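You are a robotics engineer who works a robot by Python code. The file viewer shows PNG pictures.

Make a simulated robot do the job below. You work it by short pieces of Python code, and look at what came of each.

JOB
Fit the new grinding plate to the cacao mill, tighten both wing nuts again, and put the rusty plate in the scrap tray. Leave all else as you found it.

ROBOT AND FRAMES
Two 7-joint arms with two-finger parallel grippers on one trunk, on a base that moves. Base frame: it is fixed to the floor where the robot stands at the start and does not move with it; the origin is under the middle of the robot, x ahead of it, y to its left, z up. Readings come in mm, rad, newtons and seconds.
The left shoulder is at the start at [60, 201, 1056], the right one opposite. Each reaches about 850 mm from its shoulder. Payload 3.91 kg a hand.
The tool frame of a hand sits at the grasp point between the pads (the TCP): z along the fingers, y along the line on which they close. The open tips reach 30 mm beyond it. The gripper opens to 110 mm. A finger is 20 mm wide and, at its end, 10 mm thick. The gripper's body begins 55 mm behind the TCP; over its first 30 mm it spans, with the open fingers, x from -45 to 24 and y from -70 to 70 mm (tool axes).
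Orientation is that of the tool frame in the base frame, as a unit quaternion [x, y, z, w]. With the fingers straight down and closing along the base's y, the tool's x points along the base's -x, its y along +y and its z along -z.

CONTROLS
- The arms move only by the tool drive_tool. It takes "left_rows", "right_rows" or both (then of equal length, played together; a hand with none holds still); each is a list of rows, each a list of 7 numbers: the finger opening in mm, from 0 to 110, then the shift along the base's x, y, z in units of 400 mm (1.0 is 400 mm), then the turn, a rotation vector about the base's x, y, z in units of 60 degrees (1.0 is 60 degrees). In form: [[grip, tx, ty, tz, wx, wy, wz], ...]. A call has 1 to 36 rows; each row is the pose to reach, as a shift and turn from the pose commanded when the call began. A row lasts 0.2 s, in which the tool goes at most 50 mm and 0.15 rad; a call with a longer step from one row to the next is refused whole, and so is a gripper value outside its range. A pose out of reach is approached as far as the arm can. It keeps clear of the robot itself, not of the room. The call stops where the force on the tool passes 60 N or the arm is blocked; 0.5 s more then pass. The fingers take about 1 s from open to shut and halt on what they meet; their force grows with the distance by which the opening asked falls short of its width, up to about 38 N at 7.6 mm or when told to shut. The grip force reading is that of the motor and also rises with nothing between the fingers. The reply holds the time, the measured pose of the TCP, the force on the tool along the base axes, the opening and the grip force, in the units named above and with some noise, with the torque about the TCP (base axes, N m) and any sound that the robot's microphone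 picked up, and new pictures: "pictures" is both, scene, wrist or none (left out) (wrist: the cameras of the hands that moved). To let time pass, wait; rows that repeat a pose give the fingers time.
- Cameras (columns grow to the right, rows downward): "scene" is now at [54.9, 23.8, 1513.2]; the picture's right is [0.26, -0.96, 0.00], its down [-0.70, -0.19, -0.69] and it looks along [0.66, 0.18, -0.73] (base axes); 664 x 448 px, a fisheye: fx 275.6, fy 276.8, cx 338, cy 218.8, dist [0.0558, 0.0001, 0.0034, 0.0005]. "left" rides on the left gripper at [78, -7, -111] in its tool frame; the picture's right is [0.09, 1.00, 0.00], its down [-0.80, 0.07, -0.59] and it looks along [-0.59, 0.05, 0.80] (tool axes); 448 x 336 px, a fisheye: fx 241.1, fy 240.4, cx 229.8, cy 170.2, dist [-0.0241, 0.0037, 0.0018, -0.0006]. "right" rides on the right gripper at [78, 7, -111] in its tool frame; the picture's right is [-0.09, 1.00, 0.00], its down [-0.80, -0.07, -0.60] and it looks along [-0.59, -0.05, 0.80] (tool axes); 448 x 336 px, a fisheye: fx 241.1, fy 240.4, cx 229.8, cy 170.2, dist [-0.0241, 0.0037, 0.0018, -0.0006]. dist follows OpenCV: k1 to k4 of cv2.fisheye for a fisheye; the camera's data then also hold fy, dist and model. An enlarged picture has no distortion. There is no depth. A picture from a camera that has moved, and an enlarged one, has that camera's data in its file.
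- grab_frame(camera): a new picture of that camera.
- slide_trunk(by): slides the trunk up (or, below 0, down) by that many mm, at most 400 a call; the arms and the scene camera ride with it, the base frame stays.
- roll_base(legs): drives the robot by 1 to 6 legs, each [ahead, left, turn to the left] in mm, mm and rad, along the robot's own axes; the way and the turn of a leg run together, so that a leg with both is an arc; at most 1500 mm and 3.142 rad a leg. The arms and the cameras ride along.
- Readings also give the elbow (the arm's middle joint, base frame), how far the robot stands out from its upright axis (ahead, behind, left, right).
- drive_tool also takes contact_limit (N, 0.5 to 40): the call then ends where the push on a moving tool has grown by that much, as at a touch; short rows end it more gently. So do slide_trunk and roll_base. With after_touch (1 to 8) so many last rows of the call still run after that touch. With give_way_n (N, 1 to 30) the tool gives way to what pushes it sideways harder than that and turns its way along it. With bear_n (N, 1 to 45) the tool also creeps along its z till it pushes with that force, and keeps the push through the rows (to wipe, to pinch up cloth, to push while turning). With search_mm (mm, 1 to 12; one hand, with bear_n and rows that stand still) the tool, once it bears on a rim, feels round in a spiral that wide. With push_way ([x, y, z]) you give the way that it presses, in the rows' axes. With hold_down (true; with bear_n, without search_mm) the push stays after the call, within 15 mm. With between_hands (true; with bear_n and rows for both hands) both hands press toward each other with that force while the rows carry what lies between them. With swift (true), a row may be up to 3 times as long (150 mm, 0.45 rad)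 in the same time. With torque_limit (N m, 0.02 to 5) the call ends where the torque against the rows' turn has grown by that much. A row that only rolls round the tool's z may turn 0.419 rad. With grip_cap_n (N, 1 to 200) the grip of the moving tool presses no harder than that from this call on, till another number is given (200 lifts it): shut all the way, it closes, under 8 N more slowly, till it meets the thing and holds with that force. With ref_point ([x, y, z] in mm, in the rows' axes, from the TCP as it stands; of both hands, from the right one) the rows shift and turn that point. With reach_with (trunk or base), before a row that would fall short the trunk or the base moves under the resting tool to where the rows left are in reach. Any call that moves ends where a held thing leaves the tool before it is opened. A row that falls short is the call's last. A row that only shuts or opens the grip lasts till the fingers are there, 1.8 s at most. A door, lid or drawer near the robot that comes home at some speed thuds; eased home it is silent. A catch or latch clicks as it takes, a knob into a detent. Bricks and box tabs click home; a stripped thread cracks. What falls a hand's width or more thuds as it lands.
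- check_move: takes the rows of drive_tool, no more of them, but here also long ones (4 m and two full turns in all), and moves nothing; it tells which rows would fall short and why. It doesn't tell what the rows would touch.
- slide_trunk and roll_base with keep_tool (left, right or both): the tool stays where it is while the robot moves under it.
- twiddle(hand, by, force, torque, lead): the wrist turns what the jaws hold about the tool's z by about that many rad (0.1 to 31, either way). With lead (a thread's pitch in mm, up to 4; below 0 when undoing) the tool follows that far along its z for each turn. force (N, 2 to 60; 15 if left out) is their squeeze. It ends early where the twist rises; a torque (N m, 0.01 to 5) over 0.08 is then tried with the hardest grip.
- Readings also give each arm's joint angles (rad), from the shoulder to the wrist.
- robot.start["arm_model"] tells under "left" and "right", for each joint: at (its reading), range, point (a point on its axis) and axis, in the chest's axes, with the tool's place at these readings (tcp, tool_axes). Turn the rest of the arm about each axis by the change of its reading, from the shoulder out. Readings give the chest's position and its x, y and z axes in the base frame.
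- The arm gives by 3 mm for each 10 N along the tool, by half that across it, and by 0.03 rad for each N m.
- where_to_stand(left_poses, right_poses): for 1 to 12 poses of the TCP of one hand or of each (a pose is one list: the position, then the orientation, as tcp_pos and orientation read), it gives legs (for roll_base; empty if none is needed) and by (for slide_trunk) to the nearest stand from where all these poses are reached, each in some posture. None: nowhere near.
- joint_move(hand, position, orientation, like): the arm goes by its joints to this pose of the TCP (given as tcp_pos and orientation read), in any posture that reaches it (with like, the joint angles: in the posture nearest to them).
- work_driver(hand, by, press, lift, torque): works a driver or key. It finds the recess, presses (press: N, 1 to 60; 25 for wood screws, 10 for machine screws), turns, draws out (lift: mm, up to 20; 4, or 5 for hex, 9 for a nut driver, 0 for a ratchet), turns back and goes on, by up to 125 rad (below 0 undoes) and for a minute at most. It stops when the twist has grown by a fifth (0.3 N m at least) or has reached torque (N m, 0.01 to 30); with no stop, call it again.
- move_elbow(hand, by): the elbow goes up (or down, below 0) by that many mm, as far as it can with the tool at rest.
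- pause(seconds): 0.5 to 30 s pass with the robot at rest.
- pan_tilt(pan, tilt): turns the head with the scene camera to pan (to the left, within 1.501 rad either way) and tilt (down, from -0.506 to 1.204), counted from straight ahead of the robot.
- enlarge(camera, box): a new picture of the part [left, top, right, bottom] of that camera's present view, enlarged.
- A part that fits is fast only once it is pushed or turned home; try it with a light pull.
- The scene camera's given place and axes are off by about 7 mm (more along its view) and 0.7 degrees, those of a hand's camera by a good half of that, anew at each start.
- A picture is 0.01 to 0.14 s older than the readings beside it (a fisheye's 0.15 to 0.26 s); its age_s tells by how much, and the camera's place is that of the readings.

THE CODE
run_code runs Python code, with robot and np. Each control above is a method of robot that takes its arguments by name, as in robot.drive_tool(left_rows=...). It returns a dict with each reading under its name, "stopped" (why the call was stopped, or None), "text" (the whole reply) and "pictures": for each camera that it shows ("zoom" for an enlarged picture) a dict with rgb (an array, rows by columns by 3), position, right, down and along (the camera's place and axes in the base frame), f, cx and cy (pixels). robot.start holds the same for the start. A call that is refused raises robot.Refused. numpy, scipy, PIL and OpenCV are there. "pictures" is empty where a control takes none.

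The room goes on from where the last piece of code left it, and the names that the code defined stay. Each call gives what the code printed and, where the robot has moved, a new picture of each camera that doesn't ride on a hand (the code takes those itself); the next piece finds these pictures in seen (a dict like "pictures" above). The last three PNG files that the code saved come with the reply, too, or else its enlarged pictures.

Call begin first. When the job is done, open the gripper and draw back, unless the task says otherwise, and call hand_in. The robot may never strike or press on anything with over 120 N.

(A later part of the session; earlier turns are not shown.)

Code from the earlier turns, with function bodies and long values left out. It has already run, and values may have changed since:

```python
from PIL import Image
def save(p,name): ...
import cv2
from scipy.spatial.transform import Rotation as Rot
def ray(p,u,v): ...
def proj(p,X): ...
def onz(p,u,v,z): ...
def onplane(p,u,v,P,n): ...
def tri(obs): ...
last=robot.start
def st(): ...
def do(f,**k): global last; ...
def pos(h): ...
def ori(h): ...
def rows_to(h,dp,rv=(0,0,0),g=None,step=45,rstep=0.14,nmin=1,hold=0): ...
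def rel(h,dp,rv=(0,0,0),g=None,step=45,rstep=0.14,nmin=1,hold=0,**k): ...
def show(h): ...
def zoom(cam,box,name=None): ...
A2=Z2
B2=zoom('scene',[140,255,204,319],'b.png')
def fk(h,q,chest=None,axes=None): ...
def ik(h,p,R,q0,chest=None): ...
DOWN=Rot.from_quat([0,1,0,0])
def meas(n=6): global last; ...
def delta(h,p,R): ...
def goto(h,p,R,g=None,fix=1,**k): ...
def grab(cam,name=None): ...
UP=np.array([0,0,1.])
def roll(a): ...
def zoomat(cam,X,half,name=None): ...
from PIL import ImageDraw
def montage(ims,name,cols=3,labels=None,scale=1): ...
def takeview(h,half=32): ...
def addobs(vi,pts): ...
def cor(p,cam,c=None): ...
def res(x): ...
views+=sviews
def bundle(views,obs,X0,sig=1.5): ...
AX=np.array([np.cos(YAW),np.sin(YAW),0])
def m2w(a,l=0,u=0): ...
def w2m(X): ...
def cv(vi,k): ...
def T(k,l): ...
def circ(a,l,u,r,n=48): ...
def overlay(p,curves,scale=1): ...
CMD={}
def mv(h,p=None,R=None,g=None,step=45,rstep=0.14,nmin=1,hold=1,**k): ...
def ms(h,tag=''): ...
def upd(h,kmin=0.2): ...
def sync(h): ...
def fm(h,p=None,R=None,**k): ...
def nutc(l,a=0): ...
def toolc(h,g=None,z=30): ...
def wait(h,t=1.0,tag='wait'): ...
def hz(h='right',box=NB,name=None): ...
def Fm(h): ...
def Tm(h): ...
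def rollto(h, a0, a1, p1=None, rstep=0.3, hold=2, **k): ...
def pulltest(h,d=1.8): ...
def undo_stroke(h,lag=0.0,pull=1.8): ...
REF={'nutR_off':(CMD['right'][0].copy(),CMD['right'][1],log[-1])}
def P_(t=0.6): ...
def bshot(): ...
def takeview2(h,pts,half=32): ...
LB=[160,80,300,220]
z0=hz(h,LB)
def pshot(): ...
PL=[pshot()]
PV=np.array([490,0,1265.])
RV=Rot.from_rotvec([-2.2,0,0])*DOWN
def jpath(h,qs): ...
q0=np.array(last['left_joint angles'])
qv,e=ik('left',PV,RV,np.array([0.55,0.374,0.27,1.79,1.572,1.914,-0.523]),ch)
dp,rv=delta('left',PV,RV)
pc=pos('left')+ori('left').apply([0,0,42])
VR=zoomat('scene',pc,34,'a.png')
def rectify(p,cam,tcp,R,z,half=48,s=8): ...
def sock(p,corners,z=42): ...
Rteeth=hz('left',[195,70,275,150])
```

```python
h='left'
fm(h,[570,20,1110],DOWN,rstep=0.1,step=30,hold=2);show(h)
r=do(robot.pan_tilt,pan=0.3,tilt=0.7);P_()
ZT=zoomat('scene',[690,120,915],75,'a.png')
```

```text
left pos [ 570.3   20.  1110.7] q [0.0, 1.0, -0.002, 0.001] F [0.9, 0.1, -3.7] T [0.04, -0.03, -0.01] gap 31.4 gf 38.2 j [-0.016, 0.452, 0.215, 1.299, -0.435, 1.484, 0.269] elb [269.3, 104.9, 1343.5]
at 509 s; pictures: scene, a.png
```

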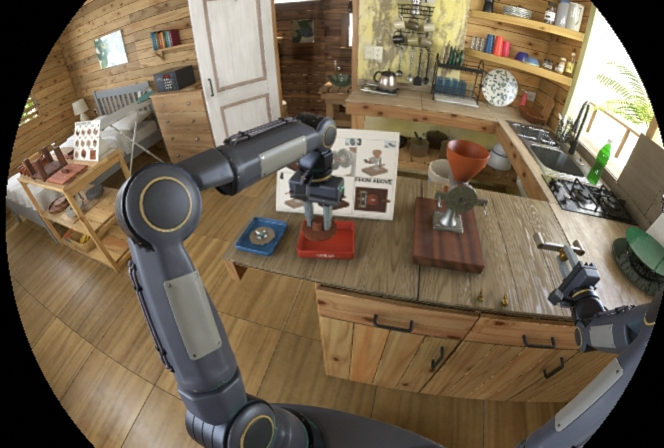

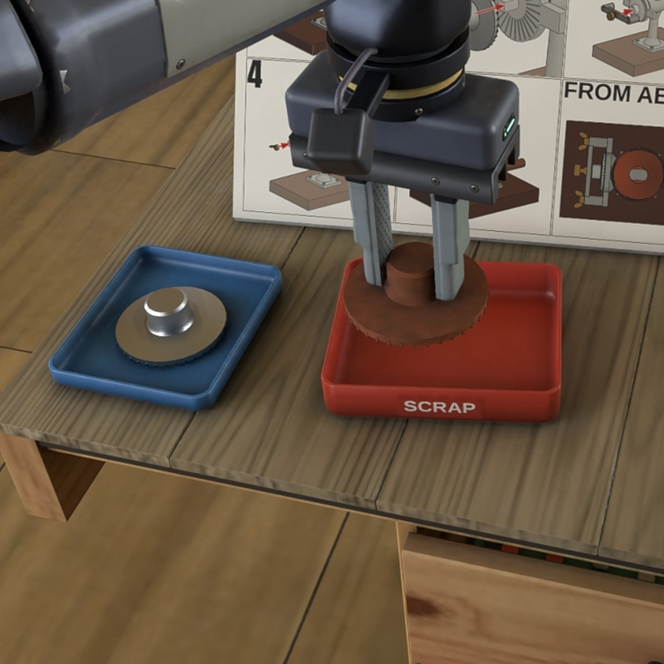

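```python
c=cor(ZT,'scene')
cs=np.array([onz(c,u,v,931) for u,v in[(346,260),(563,264),(562,392),(321,383)]]);print(cs,cs.mean(0))
print('front bottom',onz(c,327,413,898),onz(c,558,421,898))
print('card',onz(c,233,222,898),onz(c,660,256,898))
print('new hub',tri([(cor(A2,'scene'),327,274),(cor(B2,'scene'),355,221),(c,166,299)]))
TC=cs.mean(0)[:2]
fm(h,np.r_[TC,1030],DOWN,step=30);show(h)
fm(h,np.r_[TC,990],DOWN,step=10,contact_limit=4);show(h);P_()
zoomat('scene',[690,43,930],45,'a.png');grab(h,'b.png');
```

```text
[[730.676 146.62  931.   ]
 [778.955 -17.048 931.   ]
 [648.46  -52.109 931.   ]
 [604.412 110.483 931.   ]] [690.626  46.987 931.   ]
front bottom [606.012 110.014 898.   ] [650.203 -50.036 898.   ]
card [780.682 277.541 898.   ] [850.658 -82.627 898.   ]
new hub (array([645.578, 257.396, 932.251]), [0.4, 0.6, 0.4])
left pos [ 692.4   45.7 1030.3] q [0.0, 1.0, -0.002, 0.001] F [-1.3, 0.1, -3.2] T [-0.01, 0.0, -0.01] gap 31.4 gf 37.9 j [0.042, 0.876, 0.194, 0.803, -0.496, 1.508, 0.124] elb [380.1, 86.0, 1257.0]
left pos [692.   45.6 991.2] q [0.001, 1.0, 0.003, -0.001] F [-0.2, 0.3, -3.0] T [-0.06, 0.01, 0.02] gap 31.4 gf 37.7 j [0.061, 0.899, 0.18, 0.885, -0.503, 1.41, 0.145] elb [384.8, 86.0, 1247.1]
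at 513 s; pictures: scene, a.png, b.png
```

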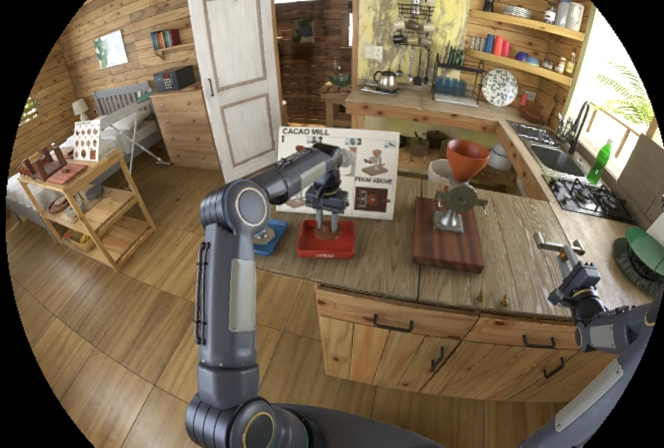

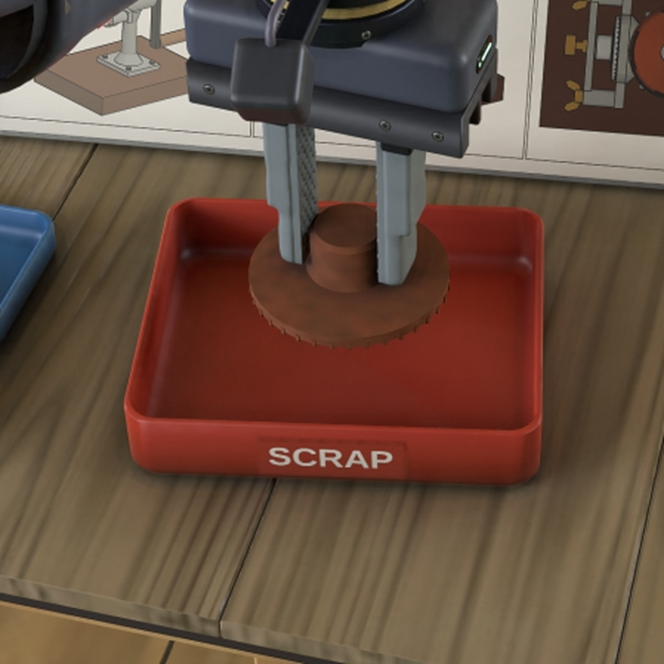

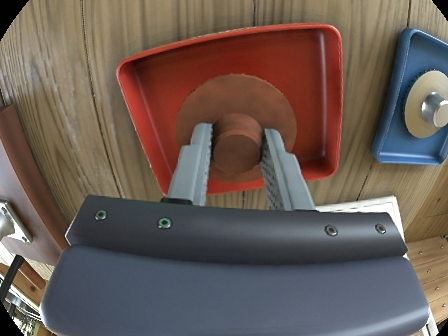

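```python
r=fm(h,np.r_[TC,955],DOWN,step=3,contact_limit=4);show(h)
if not r['stopped']:
    r=mv(h,np.r_[TC,932],DOWN,step=0.8,contact_limit=4);show(h)
assert r['stopped']
P_();show(h);zt=pos(h)[2]
assert zt<950
mv(h,g=30,hold=2);mv(h,g=38,hold=2);mv(h,g=56,hold=2);P_();show(h)
fm(h,np.r_[TC,1020],DOWN,step=15);P_();a1=grab(h)
NP=np.array([645.6,257.4])
fm(h,np.r_[NP,1020],DOWN,step=30);P_();show(h)
fm(h,np.r_[NP,985],DOWN,step=30);P_();show(h)
zN=zoomat(h,np.r_[NP,925],65)
def circw(c,z,r,n=48): return [np.array([c[0]+r*np.cos(t),c[1]+r*np.sin(t),z]) for t in np.linspace(0,2*np.pi,n+1)]
montage([a1,overlay(cor(zN,h),[(circw(NP,932,14),'red'),(circw(NP,910,42),'cyan')])],'a.png',cols=2,scale=1.5)
```

```text
left pos [691.2  46.2 954.3] q [0.001, 1.0, 0.003, -0.001] F [-0.2, -0.3, -3.6] T [0.0, 0.01, 0.01] gap 31.4 gf 38.0 j [0.084, 0.929, 0.169, 0.941, -0.506, 1.323, 0.155] elb [387.4, 89.3, 1238.5]
STOPPED: stopped in row 20 (left hand): the force on the tool changed by as much as was asked; the commanded pose now lies on the row's line, as far along as the tool got
left pos [689.   47.6 940.9] q [0.001, 1.0, 0.003, -0.001] F [-0.2, -0.1, -3.7] T [0.0, 0.03, 0.01] gap 31.4 gf 38.4 j [0.093, 0.939, 0.164, 0.958, -0.508, 1.292, 0.157] elb [390.5, 95.8, 1232.8]
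left pos [689.   47.6 940.9] q [0.001, 1.0, 0.003, -0.001] F [0.1, 0.0, -3.6] T [-0.02, -0.04, -0.02] gap 31.4 gf 37.6 j [0.093, 0.939, 0.164, 0.958, -0.508, 1.292, 0.157] elb [390.5, 95.8, 1232.8]
left pos [691.4  46.1 940.6] q [0.0, 1.0, -0.001, -0.003] F [0.2, -1.3, -0.5] T [0.02, -0.01, 0.02] gap 55.8 gf 0.1 j [0.094, 0.941, 0.168, 0.953, -0.503, 1.293, 0.154] elb [391.5, 94.7, 1234.0]
left pos [ 647.8  257.8 1020.8] q [-0.004, 1.0, -0.001, 0.002] F [-0.7, 0.9, -0.1] T [0.0, 0.03, -0.01] gap 55.8 gf 0.1 j [0.387, 0.805, 0.14, 0.723, -0.433, 1.511, -0.286] elb [345.4, 169.5, 1243.6]
left pos [645.1 258.2 984.9] q [0.0, 1.0, -0.001, 0.0] F [0.7, -0.5, -0.3] T [0.0, -0.01, 0.01] gap 55.8 gf 0.0 j [0.41, 0.819, 0.134, 0.806, -0.431, 1.414, -0.281] elb [344.8, 173.6, 1239.1]
at 532 s; pictures: scene, a.png
```

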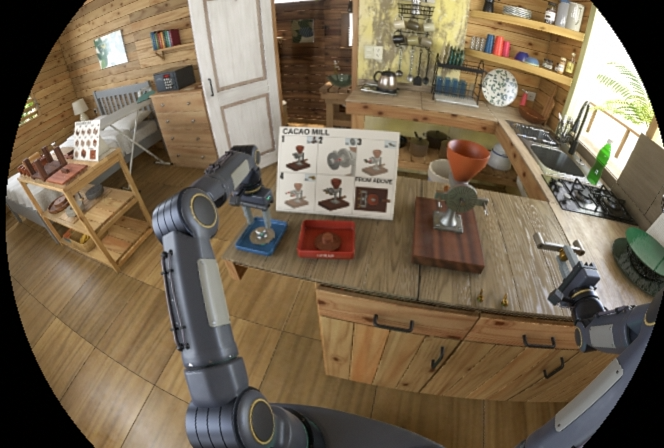

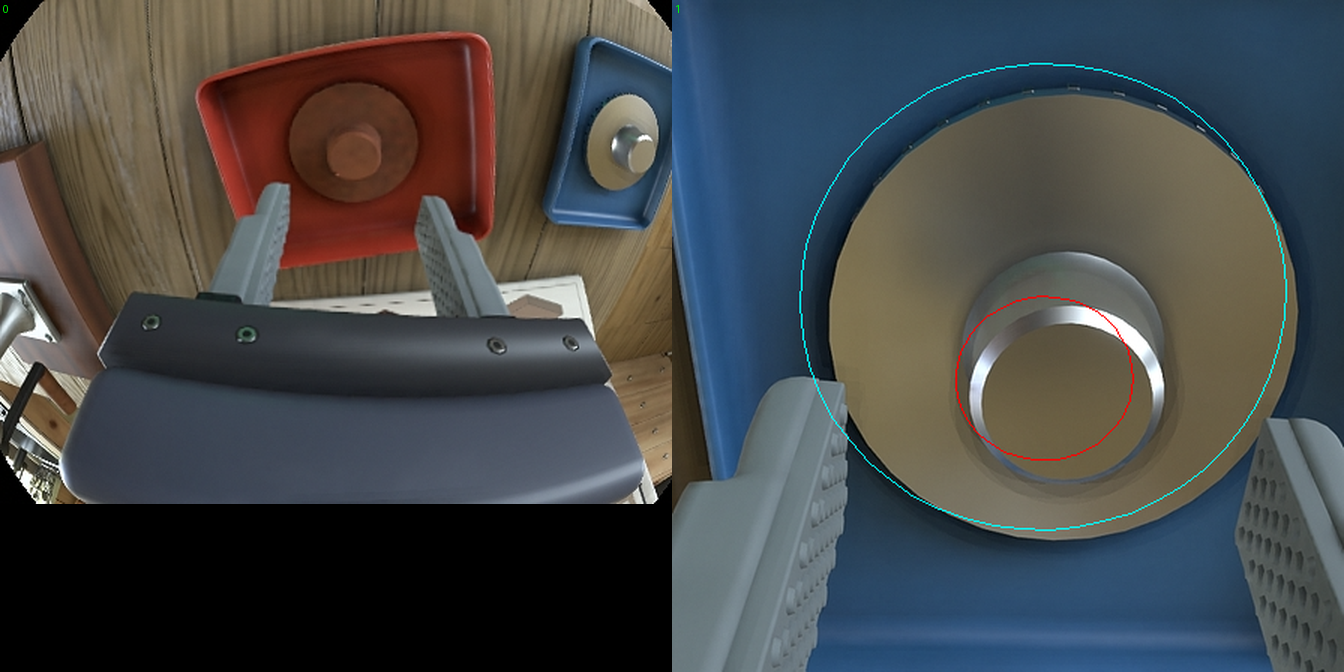

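```python
c=cor(zN,h)
for z in(926,928.5,931): print(onz(c,263.3,267.3,z))
NP=onz(c,263.3,267.3,928.5)[:2]
fm(h,np.r_[NP,970],DOWN,g=50,step=10);
fm(h,np.r_[NP,950],DOWN,step=3,contact_limit=4);
fm(h,np.r_[NP,942],DOWN,step=1.5,contact_limit=3);P_();show(h)
z=hz(h,LB)
montage([z,z0],'a.png',cols=2,scale=1.5)
```

```text
[651.422 261.859 926.   ]
[650.201 261.635 928.5  ]
[648.981 261.411 931.   ]
left pos [650.5 261.6 941.9] q [0.0, 1.0, -0.001, -0.001] F [0.2, -0.8, -0.6] T [-0.01, -0.02, -0.02] gap 50.0 gf 0.0 j [0.447, 0.881, 0.161, 0.82, -0.461, 1.342, -0.271] elb [355.6, 179.7, 1216.5]
at 537 s; pictures: scene, a.png
```

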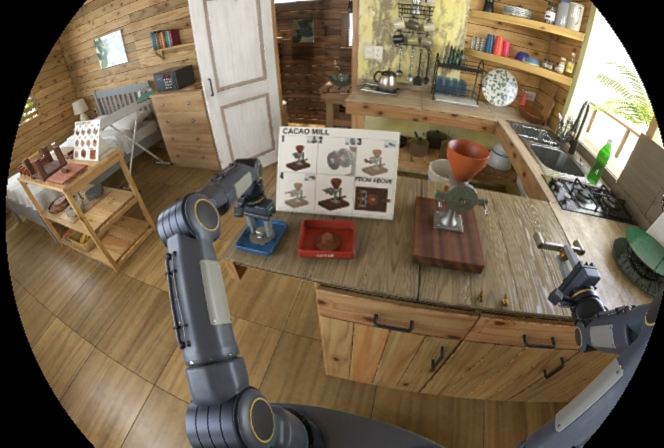

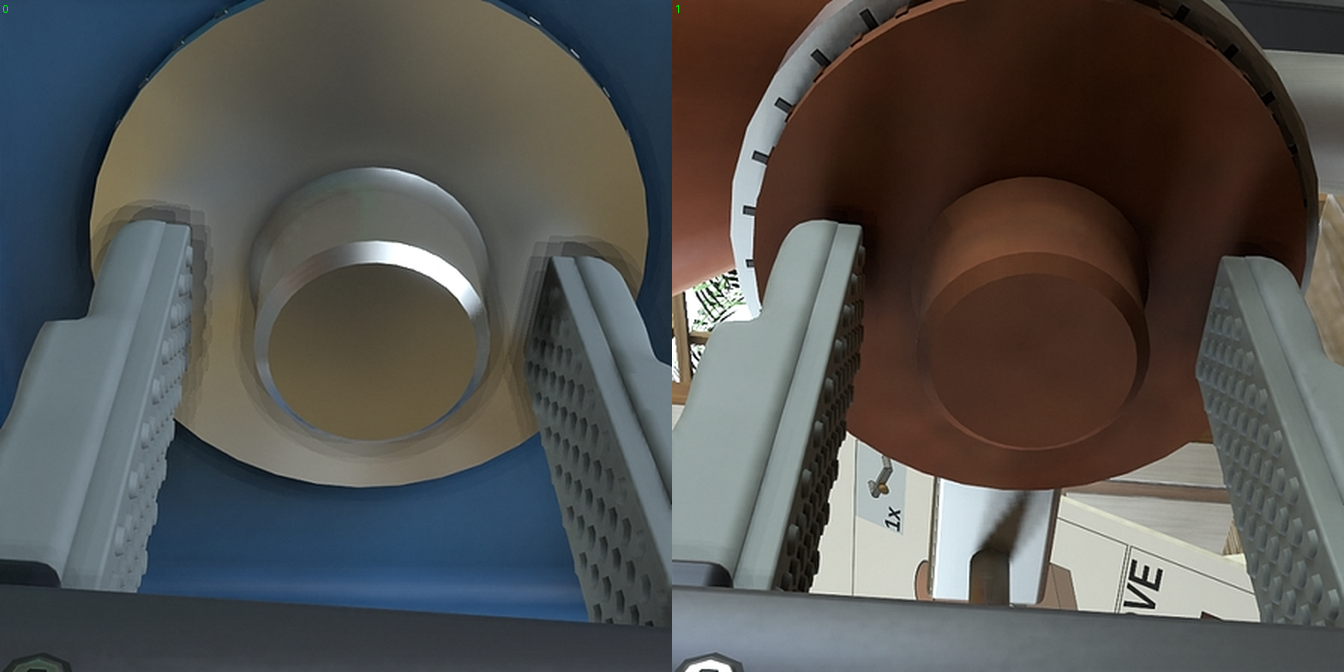

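```python
mv(h,CMD[h][0]+np.array([-1.7,0.8,-0.3]),hold=2);P_();za=hz(h,LB)
mv(h,g=38,hold=1);mv(h,g=0,hold=4);P_();show(h);zb=hz(h,LB)
fm(h,CMD[h][0]+np.array([0,0,15]),step=4);P_();show(h)
fm(h,CMD[h][0]+np.array([0,0,70]),step=20);P_();show(h)
zc=hz(h,LB)
montage([za,zb,zc,REF['rusty_grip'][2]],'a.png',cols=2,scale=1.5)
```

```text
left pos [649.6 261.7 942.3] q [0.001, 1.0, -0.002, 0.0] F [-0.9, 1.0, 0.1] T [0.0, 0.02, -0.04] gap 31.7 gf 38.3 j [0.447, 0.88, 0.159, 0.826, -0.461, 1.34, -0.271] elb [354.0, 180.7, 1220.6]
left pos [648.6 261.4 955.5] q [0.0, 1.0, -0.002, 0.0] F [-0.7, 0.2, -3.4] T [0.02, -0.02, 0.0] gap 31.7 gf 37.4 j [0.438, 0.862, 0.161, 0.81, -0.457, 1.374, -0.274] elb [352.5, 177.5, 1225.6]
left pos [ 648.9  261.9 1025.9] q [0.0, 1.0, -0.002, 0.0] F [0.2, -0.2, -3.0] T [0.04, 0.01, 0.03] gap 31.7 gf 38.2 j [0.389, 0.819, 0.157, 0.677, -0.447, 1.548, -0.304] elb [348.0, 166.6, 1241.0]
at 545 s; pictures: scene, a.png
```

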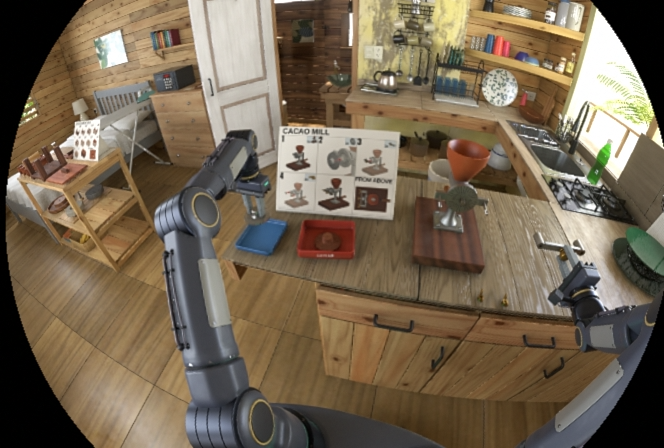

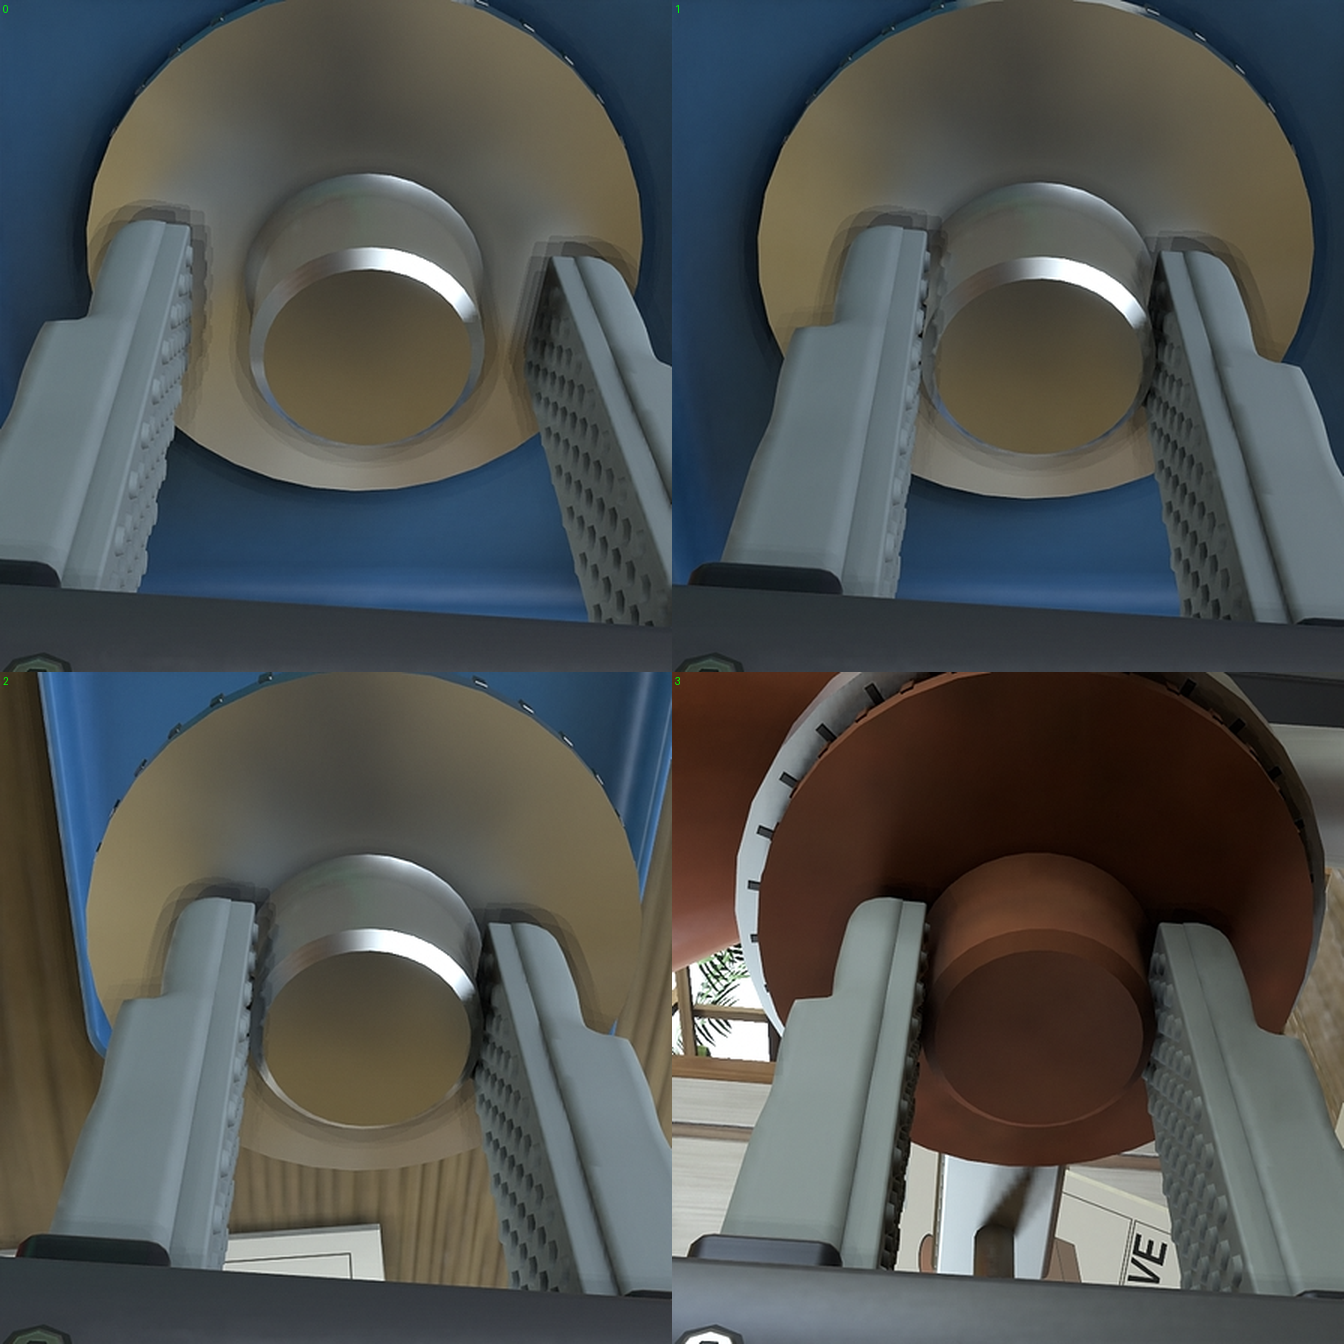

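```python
fm(h,[570,20,1110],DOWN,step=30);show(h)
fm(h,PV,RV,rstep=0.1,step=30,hold=2);show(h);ms(h)
r=do(robot.pan_tilt,pan=0.4,tilt=0.55);P_()
pc=pos(h)+ori(h).apply([0,0,42])
VN=zoomat('scene',pc,34,'a.png');VN['tcp']=pos(h);VN['R']=ori(h)
Image.fromarray(rectify(VN,'scene',VN['tcp'],VN['R'],42)).save('b.png')
Nteeth=hz('left',[195,70,275,150]);montage([Nteeth,Rteeth],'c.png',cols=2,scale=1.5)
```

```text
left pos [ 569.4   19.1 1110.2] q [0.001, 1.0, -0.001, 0.0] F [-0.1, -0.2, -4.1] T [0.04, 0.01, 0.0] gap 31.7 gf 38.7 j [0.003, 0.457, 0.248, 1.299, -0.449, 1.491, 0.279] elb [268.7, 105.2, 1340.4]
left pos [ 492.     0.9 1264.5] q [0.002, -0.453, 0.892, 0.0] F [0.2, 0.5, -3.0] T [0.09, 0.04, 0.0] gap 31.7 gf 37.9 j [0.808, 0.456, 0.632, 1.763, 1.473, 1.765, -0.517] elb [223.4, 205.5, 1303.5]
 l m [-216.8  343.5  179.2] err [ 1.7  0.6 -0.4] [-1.  3.  1.] F [ 0.2  0.5 -3. ] T [0.09 0.03 0.  ] gap 31.7 gf 37.9 j7 -0.517
at 555 s; pictures: scene, a.png, b.png, c.png
```

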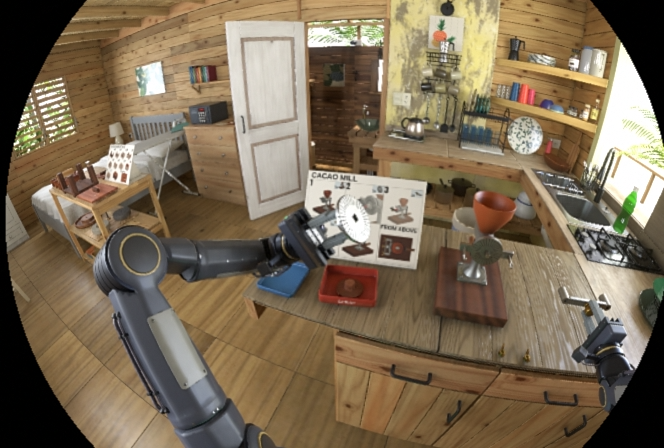

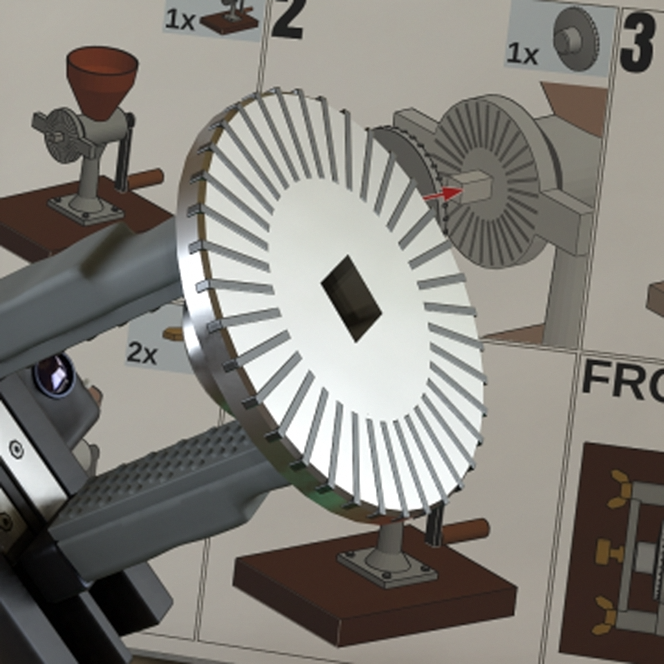

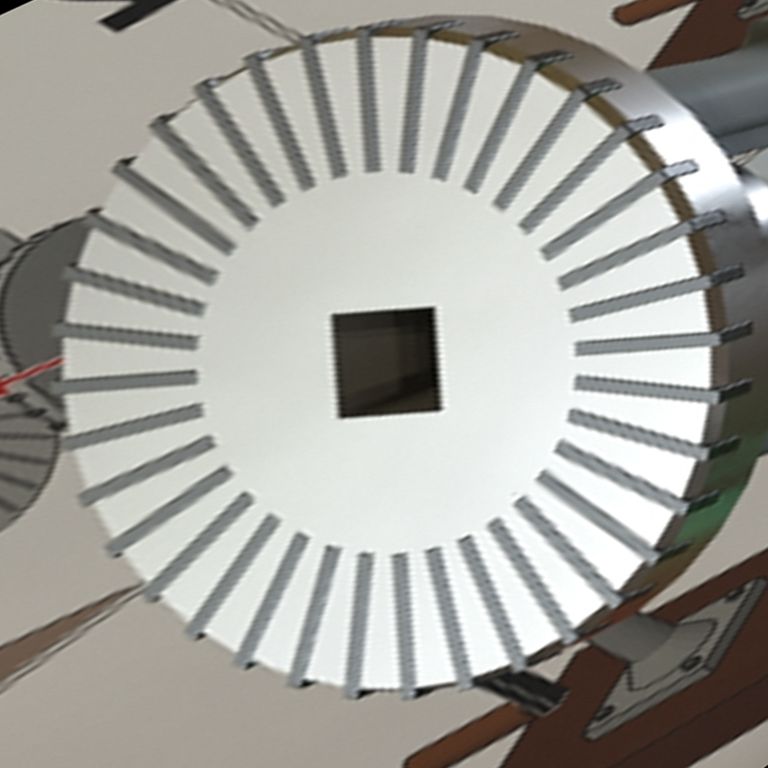

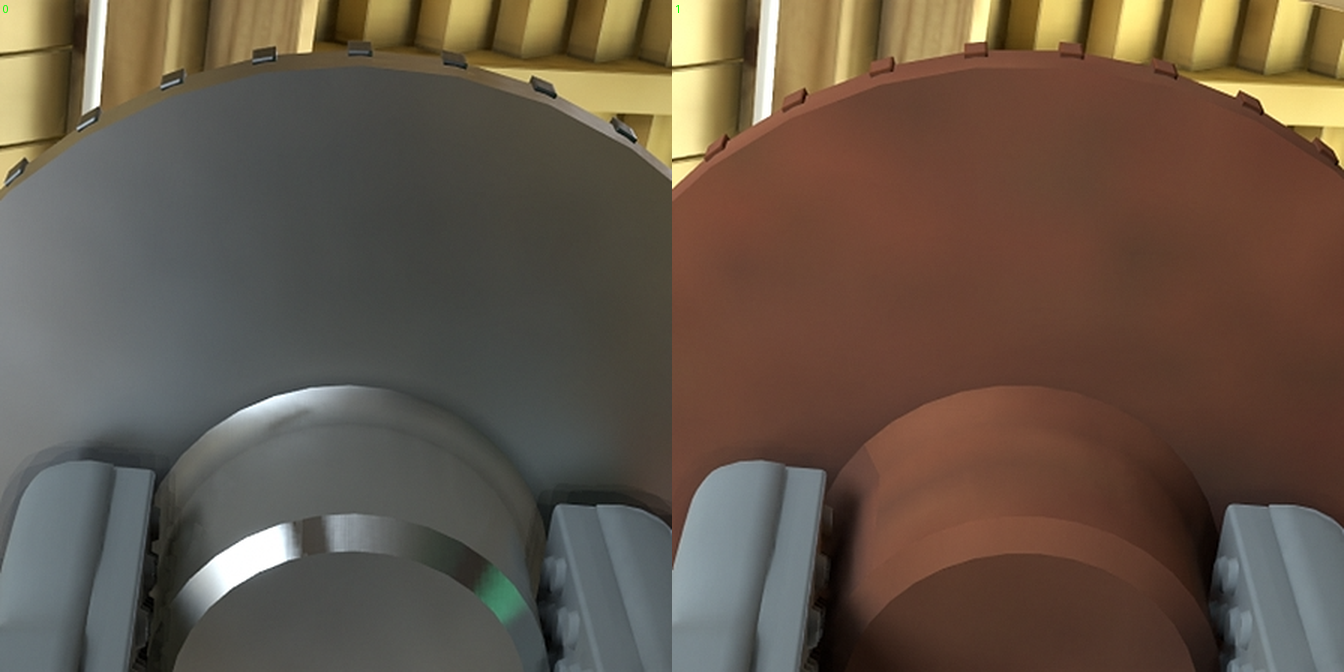

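```python
sock(VN,[(348,255),(382,312),(357,342),(321,286)])
r=do(robot.pan_tilt,pan=-0.15,tilt=0.648)
qa=np.array([-0.15,0.45,0.05,1.85,0.15,0.4,-0.3]);qb=np.array([-0.15,0.5,0.05,1.95,0.15,-0.4,-0.3])
for qq in(qa,qb):
    p_,T_,pts=fk('left',qq);print(p_,T_[:,2],T_[:,0],pts[3])
pa,Ta,_=fk('left',qa)
dp,rv=delta('left',pa,Rot.from_matrix(Ta))
print(robot.check_move(left_rows=rows_to('left',dp,rv))['text'])
```

```text
centre [ 0.162 -2.507] sides [13.115 12.7   12.444 12.61 ] edge angles [177.599  87.02   -2.866 -89.933] angle -2.038323264799734
[ 575.898 -128.399 1009.928] [ 0.409 -0.458 -0.789] [-0.839  0.151 -0.522] [ 264.358   83.077 1349.706]
[ 653.646 -101.701 1052.418] [ 0.877 -0.276 -0.393] [-0.429 -0.086 -0.899] [ 279.228   78.323 1343.234]
every row is in reach
at 557 s; pictures: scene
```

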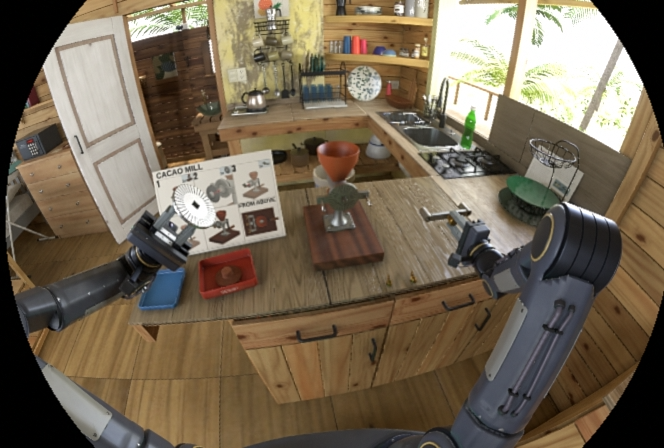

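```python
qa=np.array([-0.15,0.45,0.05,1.68,0.15,0.4,-0.3])
pa,Ta,_=fk('left',qa);print(pa)
fm(h,pa,Rot.from_matrix(Ta),rstep=0.1,step=30,hold=2);show(h)
q1=np.array(last['left_joint angles']);q2=q1.copy();q2[5]=-0.4;q2[3]+=0.2
q2[6]=q1[6]+(q1[4]-0.15);q2[4]=0.15
for t in np.linspace(0,1,4): 
    a_,b_,c_=fk('left',q1+(q2-q1)*t);print(a_,a_+b_@[0,0,45])
print(q2)
```

```text
[ 636.653 -117.922 1070.02 ]
left pos [ 636.  -114.6 1071.2] q [0.117, 0.915, -0.205, 0.328] F [-0.4, -0.2, -2.9] T [0.01, 0.07, -0.02] gap 31.7 gf 38.0 j [-0.157, 0.438, 0.049, 1.688, 0.134, 0.4, -0.278] elb [260.6, 83.2, 1352.6]
[ 633.995 -118.652 1073.401] [ 658.982 -138.915 1041.935]
[ 654.117 -112.641 1080.862] [ 686.016 -130.689 1054.751]
[ 667.376 -102.219 1093.459] [ 704.921 -117.195 1073.683]
[ 672.754  -88.137 1110.221] [ 714.446  -99.35  1097.53 ]
[-0.157  0.438  0.049  1.888  0.15  -0.4   -0.294]
at 561 s; pictures: scene
```

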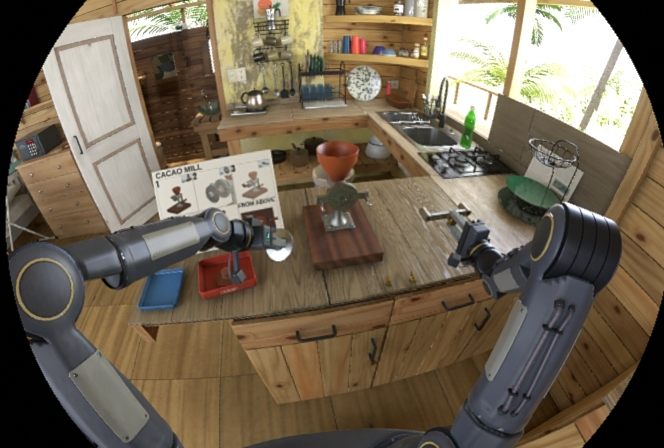

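```python
jpath('left',[q2])
fm(h,m2w(-100,150,5),roll(-0.8),rstep=0.1,step=30);show(h)
R_=roll(-np.pi/2)
fm(h,m2w(-100,-.4,0),R_,rstep=0.1,step=30);show(h);ms(h)
fm(h,m2w(-80,-.4,0),R_,step=15);ms(h)
fm(h,m2w(-60,-.4,0),R_,step=10);ms(h)
fm(h,m2w(-42,-.4,0),R_,step=10);ms(h)
print([w2m(b['cmd'][0]) for b in PL])
fm(h,PL[-1]['cmd'][0],R_,step=5);ms(h)
cur=pshot()
montage([cur['z'],PL[-1]['z']],'a.png',cols=2,scale=1.5);montage([cur['sc'],PL[-1]['sc']],'b.png',cols=2)
```

```text
left pos [ 673.   -88.5 1109.1] q [0.022, 0.8, -0.137, 0.584] F [0.8, 0.4, -2.6] T [0.04, 0.11, -0.02] gap 31.7 gf 38.2 j [-0.185, 0.431, 0.028, 1.895, 0.161, -0.405, -0.293] elb [258.4, 81.9, 1354.0]
left pos [ 625.7 -182.5 1090.3] q [-0.3, 0.64, -0.247, 0.662] F [-0.4, 0.3, -2.6] T [0.01, 0.05, -0.01] gap 31.7 gf 37.6 j [-0.44, 0.75, 0.19, 1.97, 0.665, -1.337, 0.084] elb [327.5, -5.8, 1321.3]
left pos [ 636.8 -330.  1084.1] q [-0.518, 0.48, -0.481, 0.52] F [0.0, -0.3, -2.5] T [-0.04, 0.14, 0.02] gap 31.7 gf 38.1 j [-0.536, 1.089, 0.431, 1.545, 0.733, -1.466, 0.578] elb [376.9, -88.9, 1254.2]
 l m [-99.3   1.9  -1.2] err [ 0.5  1.9 -1. ] [ 1. -2. -3.] F [-0.  -0.3 -2.5] T [-0.03  0.14  0.02] gap 31.7 gf 38.1 j7 0.578
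 l m [-79.7   0.   -1. ] err [ 0.2  0.3 -0.8] [ 3. -0. -3.] F [ 0.8 -0.5 -2.8] T [-0.01  0.13 -0.02] gap 31.7 gf 38.2 j7 0.56
 l m [-59.7  -1.5   1.4] err [ 0.3 -0.9  1.1] [4. 2. 1.] F [ 0.8 -0.2 -2.9] T [ 0.01  0.14 -0.06] gap 31.7 gf 38.3 j7 0.531
 l m [-43.3  -1.1  -0.2] err [-1.  -0.6 -0.2] [ 2. -0.  2.] F [ 0.7  0.4 -3.3] T [-0.02  0.14  0.01] gap 31.7 gf 37.9 j7 0.522
[array([10.82 , -0.456, -0.286]), array([ 7.82 , -0.456, -0.286]), array([ 2.82 , -0.456, -0.286]), array([-3.18 , -0.456, -0.286]), array([-9.18 , -0.456, -0.286]), array([-15.18 ,  -0.456,  -0.286]), array([-25.18 ,  -0.456,  -0.286])]
 l m [-26.3  -1.3  -0.8] err [-0.9 -0.7 -0.4] [ 2. -0.  2.] F [-0.3  0.7 -3.3] T [-0.02  0.13 -0.01] gap 31.7 gf 38.3 j7 0.506
at 572 s; pictures: scene, a.png, b.png
```

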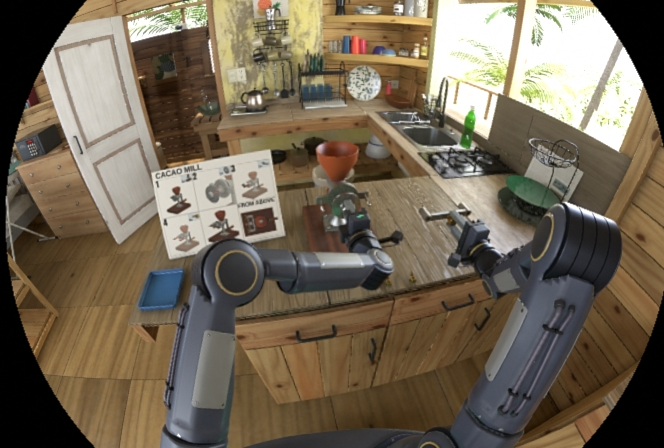

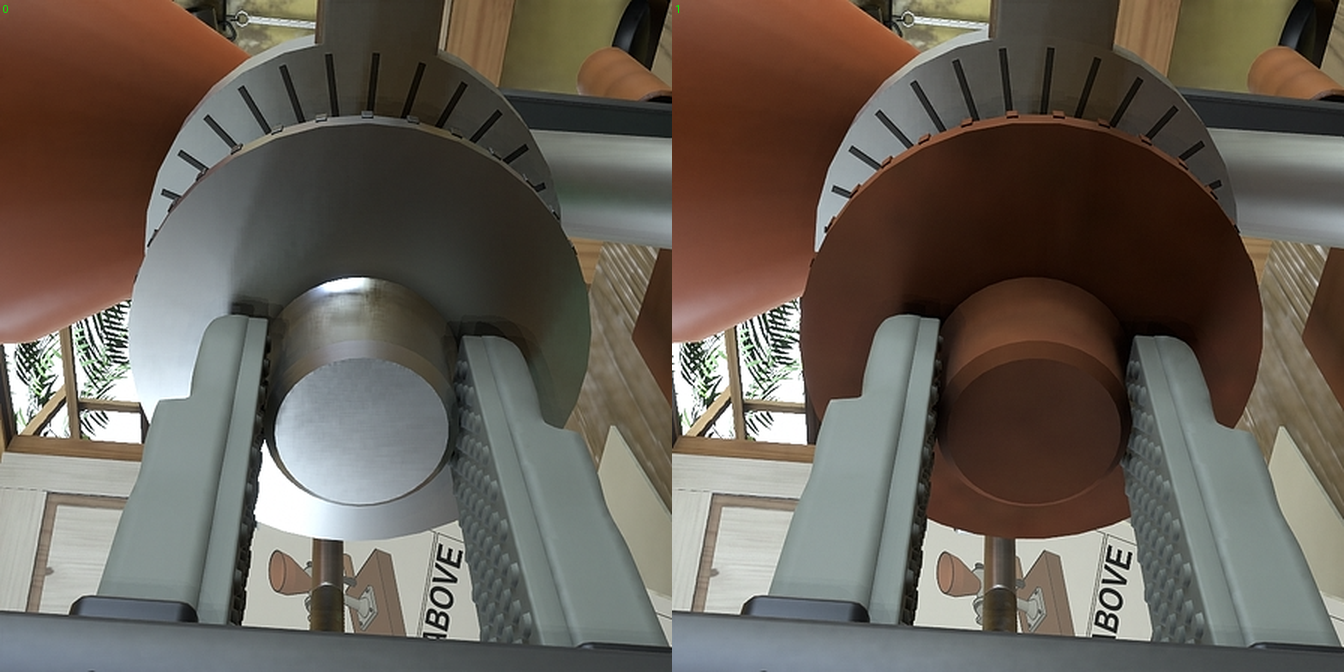

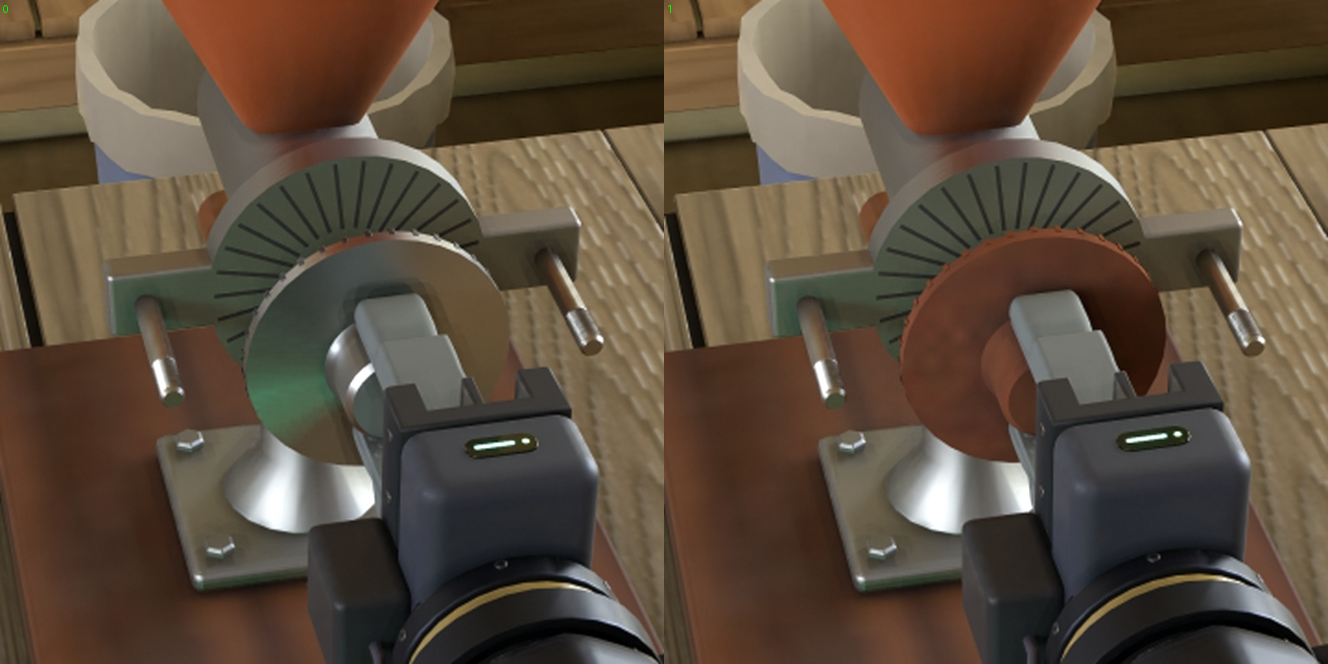

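```python
# nominal camera in the tool frame, from a picture and its simultaneous reading
def camtool(h):
    Rs=[];ts=[]
    for v in views:
        if v['hand']==h:
            p=v['raw'];B=np.array([p['right'],p['down'],p['along']]).T
            Rs.append(Rot.from_matrix(v['R'].inv().as_matrix()@B));ts.append(v['R'].inv().apply(p['position']-v['tcp']))
    return np.mean(ts,0),Rot.concatenate(Rs).mean(),np.std(ts,0)
CT={k:camtool(k) for k in('left','right')};print(CT['left'][0],CT['left'][2],CT['right'][0],CT['right'][2])
def intool(p,h):
    t,R,_=CT[h];q=dict(p);B=R.as_matrix();q['position']=t;q['right'],q['down'],q['along']=B.T
    return cor(q,h)
def rect_tool(p,h,z,xr=(-50,55),yr=(-55,55),s=6):
    q=intool(p,h)
    Yg,Xg=np.meshgrid(np.arange(yr[0],yr[1],1/s),np.arange(xr[1],xr[0],-1/s))
    Pw=np.c_[Xg.ravel(),Yg.ravel(),np.full(Xg.size,z)]-q['position']
    c=np.c_[Pw@q['right'],Pw@q['down'],Pw@q['along']]
    u=(q['cx']+q['f']*c[:,0]/c[:,2]).reshape(Xg.shape).astype(np.float32);v=(q['cy']+q['f']*c[:,1]/c[:,2]).reshape(Xg.shape).astype(np.float32)
    return cv2.remap(p['rgb'],u,v,cv2.INTER_CUBIC)
AF=54.0
def fixed_rect(b): return rect_tool(b['z'],'left',AF-w2m(b['cmd'][0])[0],xr=(20,52),yr=(-50,50),s=12)
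def gridon(im,xr,yr,s):
    im=Image.fromarray(im);d=ImageDraw.Draw(im)
    for r_ in(42,46): d.ellipse([(-r_-yr[0])*s,(xr[1]-r_)*s,(r_-yr[0])*s,(xr[1]+r_)*s],outline='red')
    d.line([-yr[0]*s,0,-yr[0]*s,im.height],fill='red');return np.array(im)
montage([gridon(fixed_rect(b),(20,52),(-50,50),12) for b in(PL[2],PL[3],PL[-1],cur)],'a.png',cols=1)
```

```text
[  78.673   -6.13  -111.564] [0.473 0.524 0.382] [  78.179    6.612 -111.167] [0.992 0.593 0.38 ]
at 572 s; pictures: a.png
```

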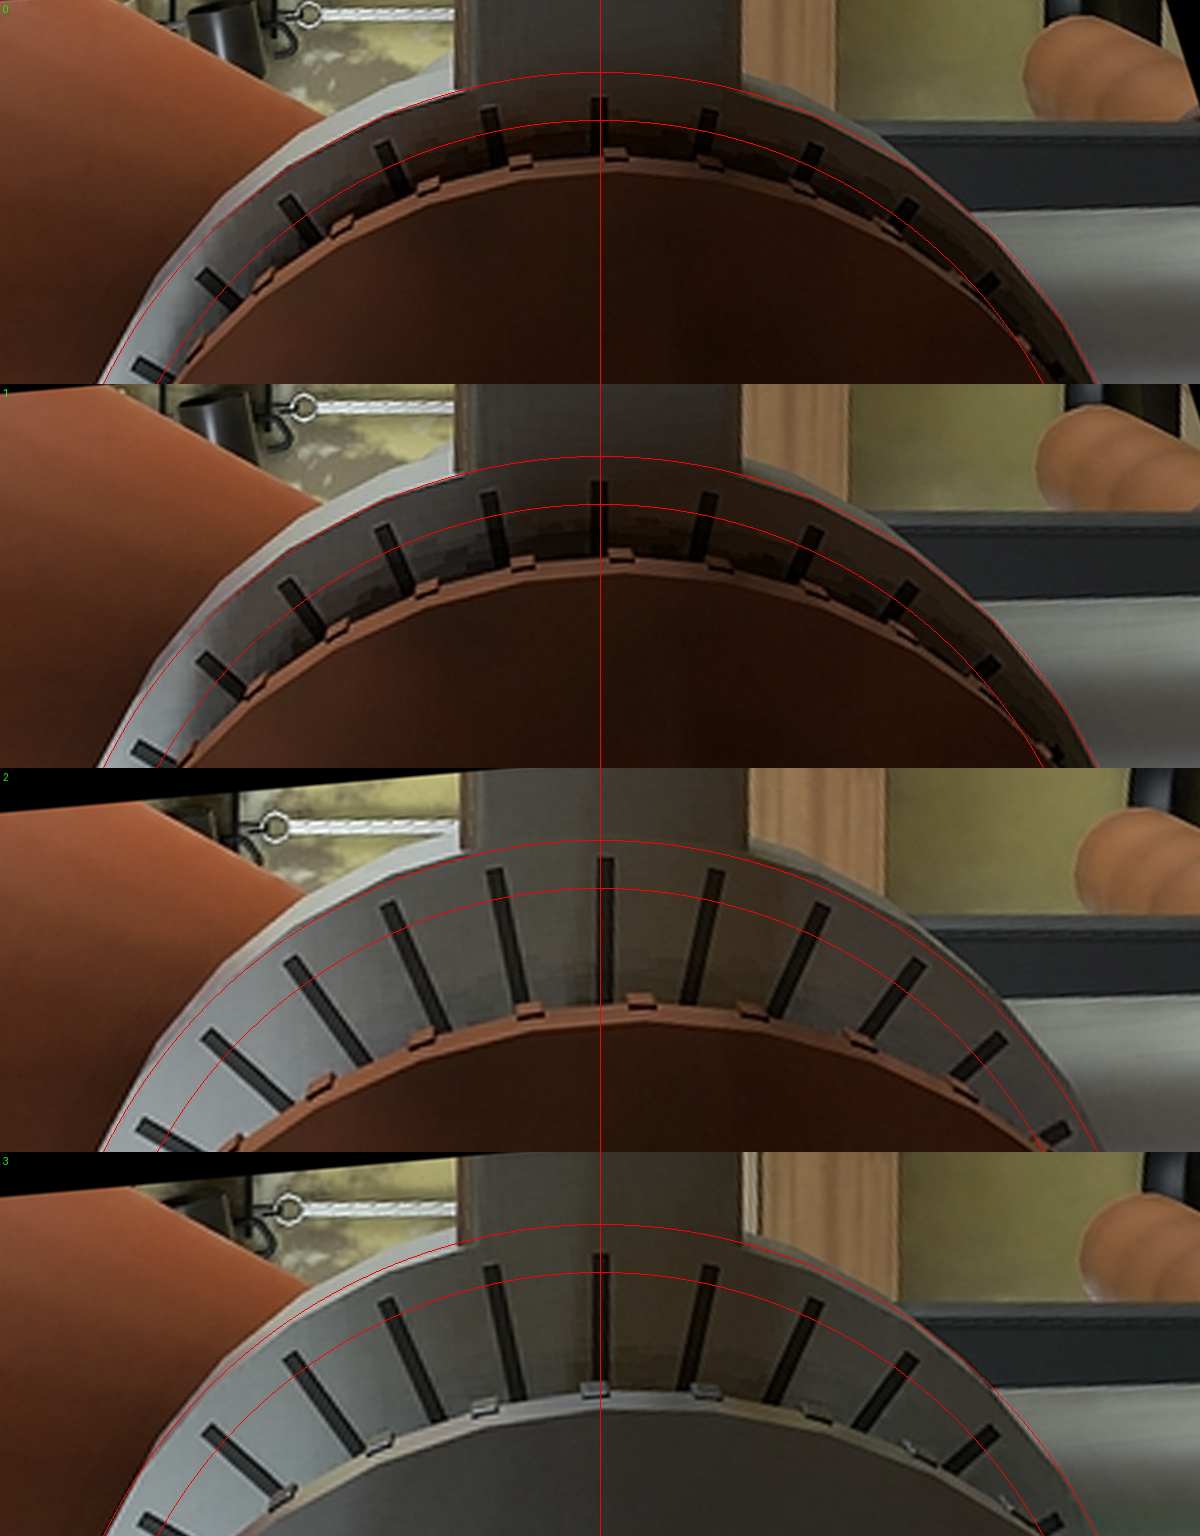

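```python
R_=roll(-np.pi/2+0.07)
mv(h,CMD[h][0]+UP*0.3+AX*7,R_,step=2,hold=2);cur2=pshot();ms(h)
montage([gridon(fixed_rect(b),(20,52),(-50,50),12) for b in(PL[3],cur2)],'a.png',cols=1)
keep=[CMD[h][0].copy(),CMD[h][1]];print(w2m(keep[0]))
```

```text
l m [-20.7  -0.6   0.8] err [-2.2  0.   0.9] [-7.  2.  4.] F [ 0.1 -0.3 -3.2] T [ 0.03  0.11 -0.03] gap 31.7 gf 37.7 j7 0.447
[-18.411  -0.629  -0.094]
at 574 s; pictures: scene, a.png
```

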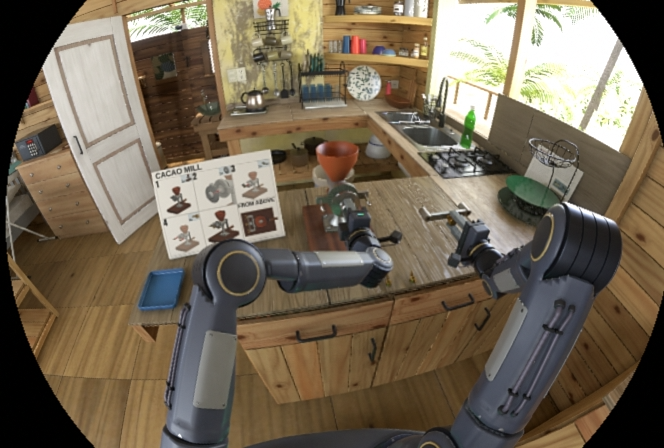

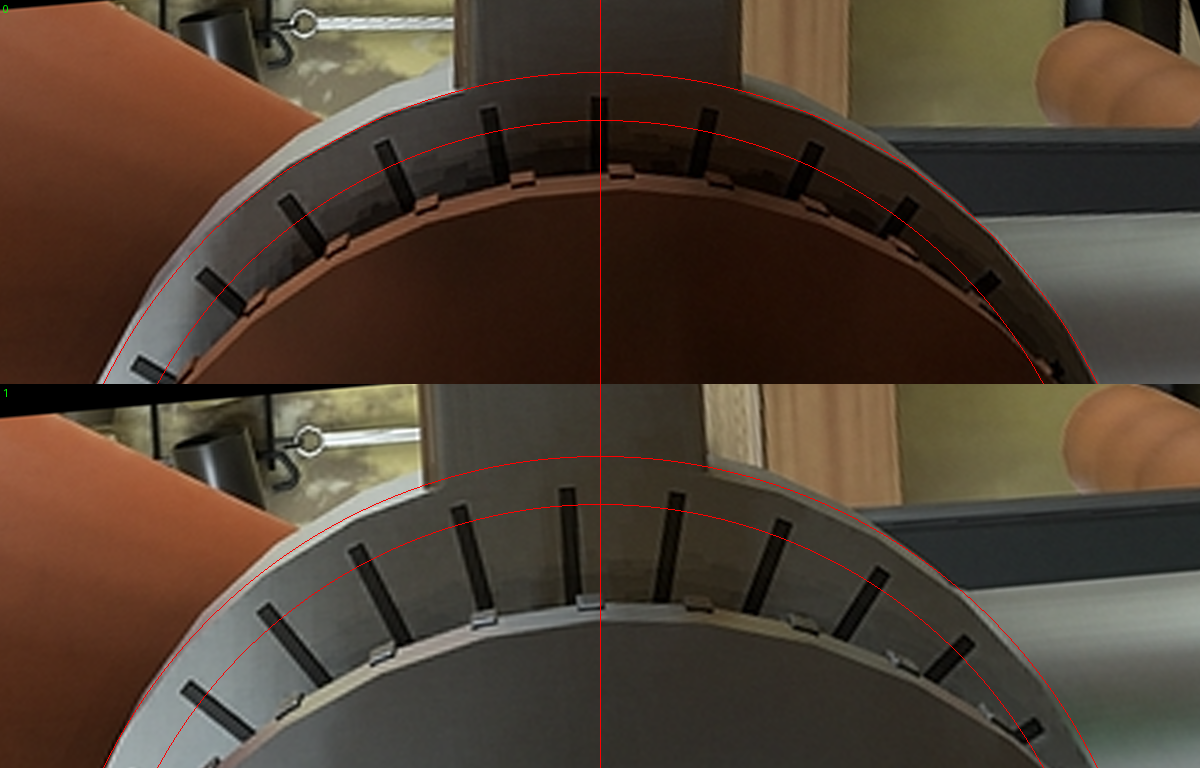

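```python
r=mv(h,keep[0]+AX*18,step=0.7,contact_limit=4);P_();ms(h);print(r['stopped'])
cur3=pshot();montage([cur3['z'],cur3['sc']],'a.png',cols=2)
```

```text
l m [-1.1 -1.6 -0.7] err [-0.7 -0.9 -0.6] [-7.  2.  4.] F [-0.2 -1.  -3.3] T [ 0.    0.06 -0.02] gap 31.7 gf 37.9 j7 0.424
None
at 581 s; pictures: scene, a.png
```

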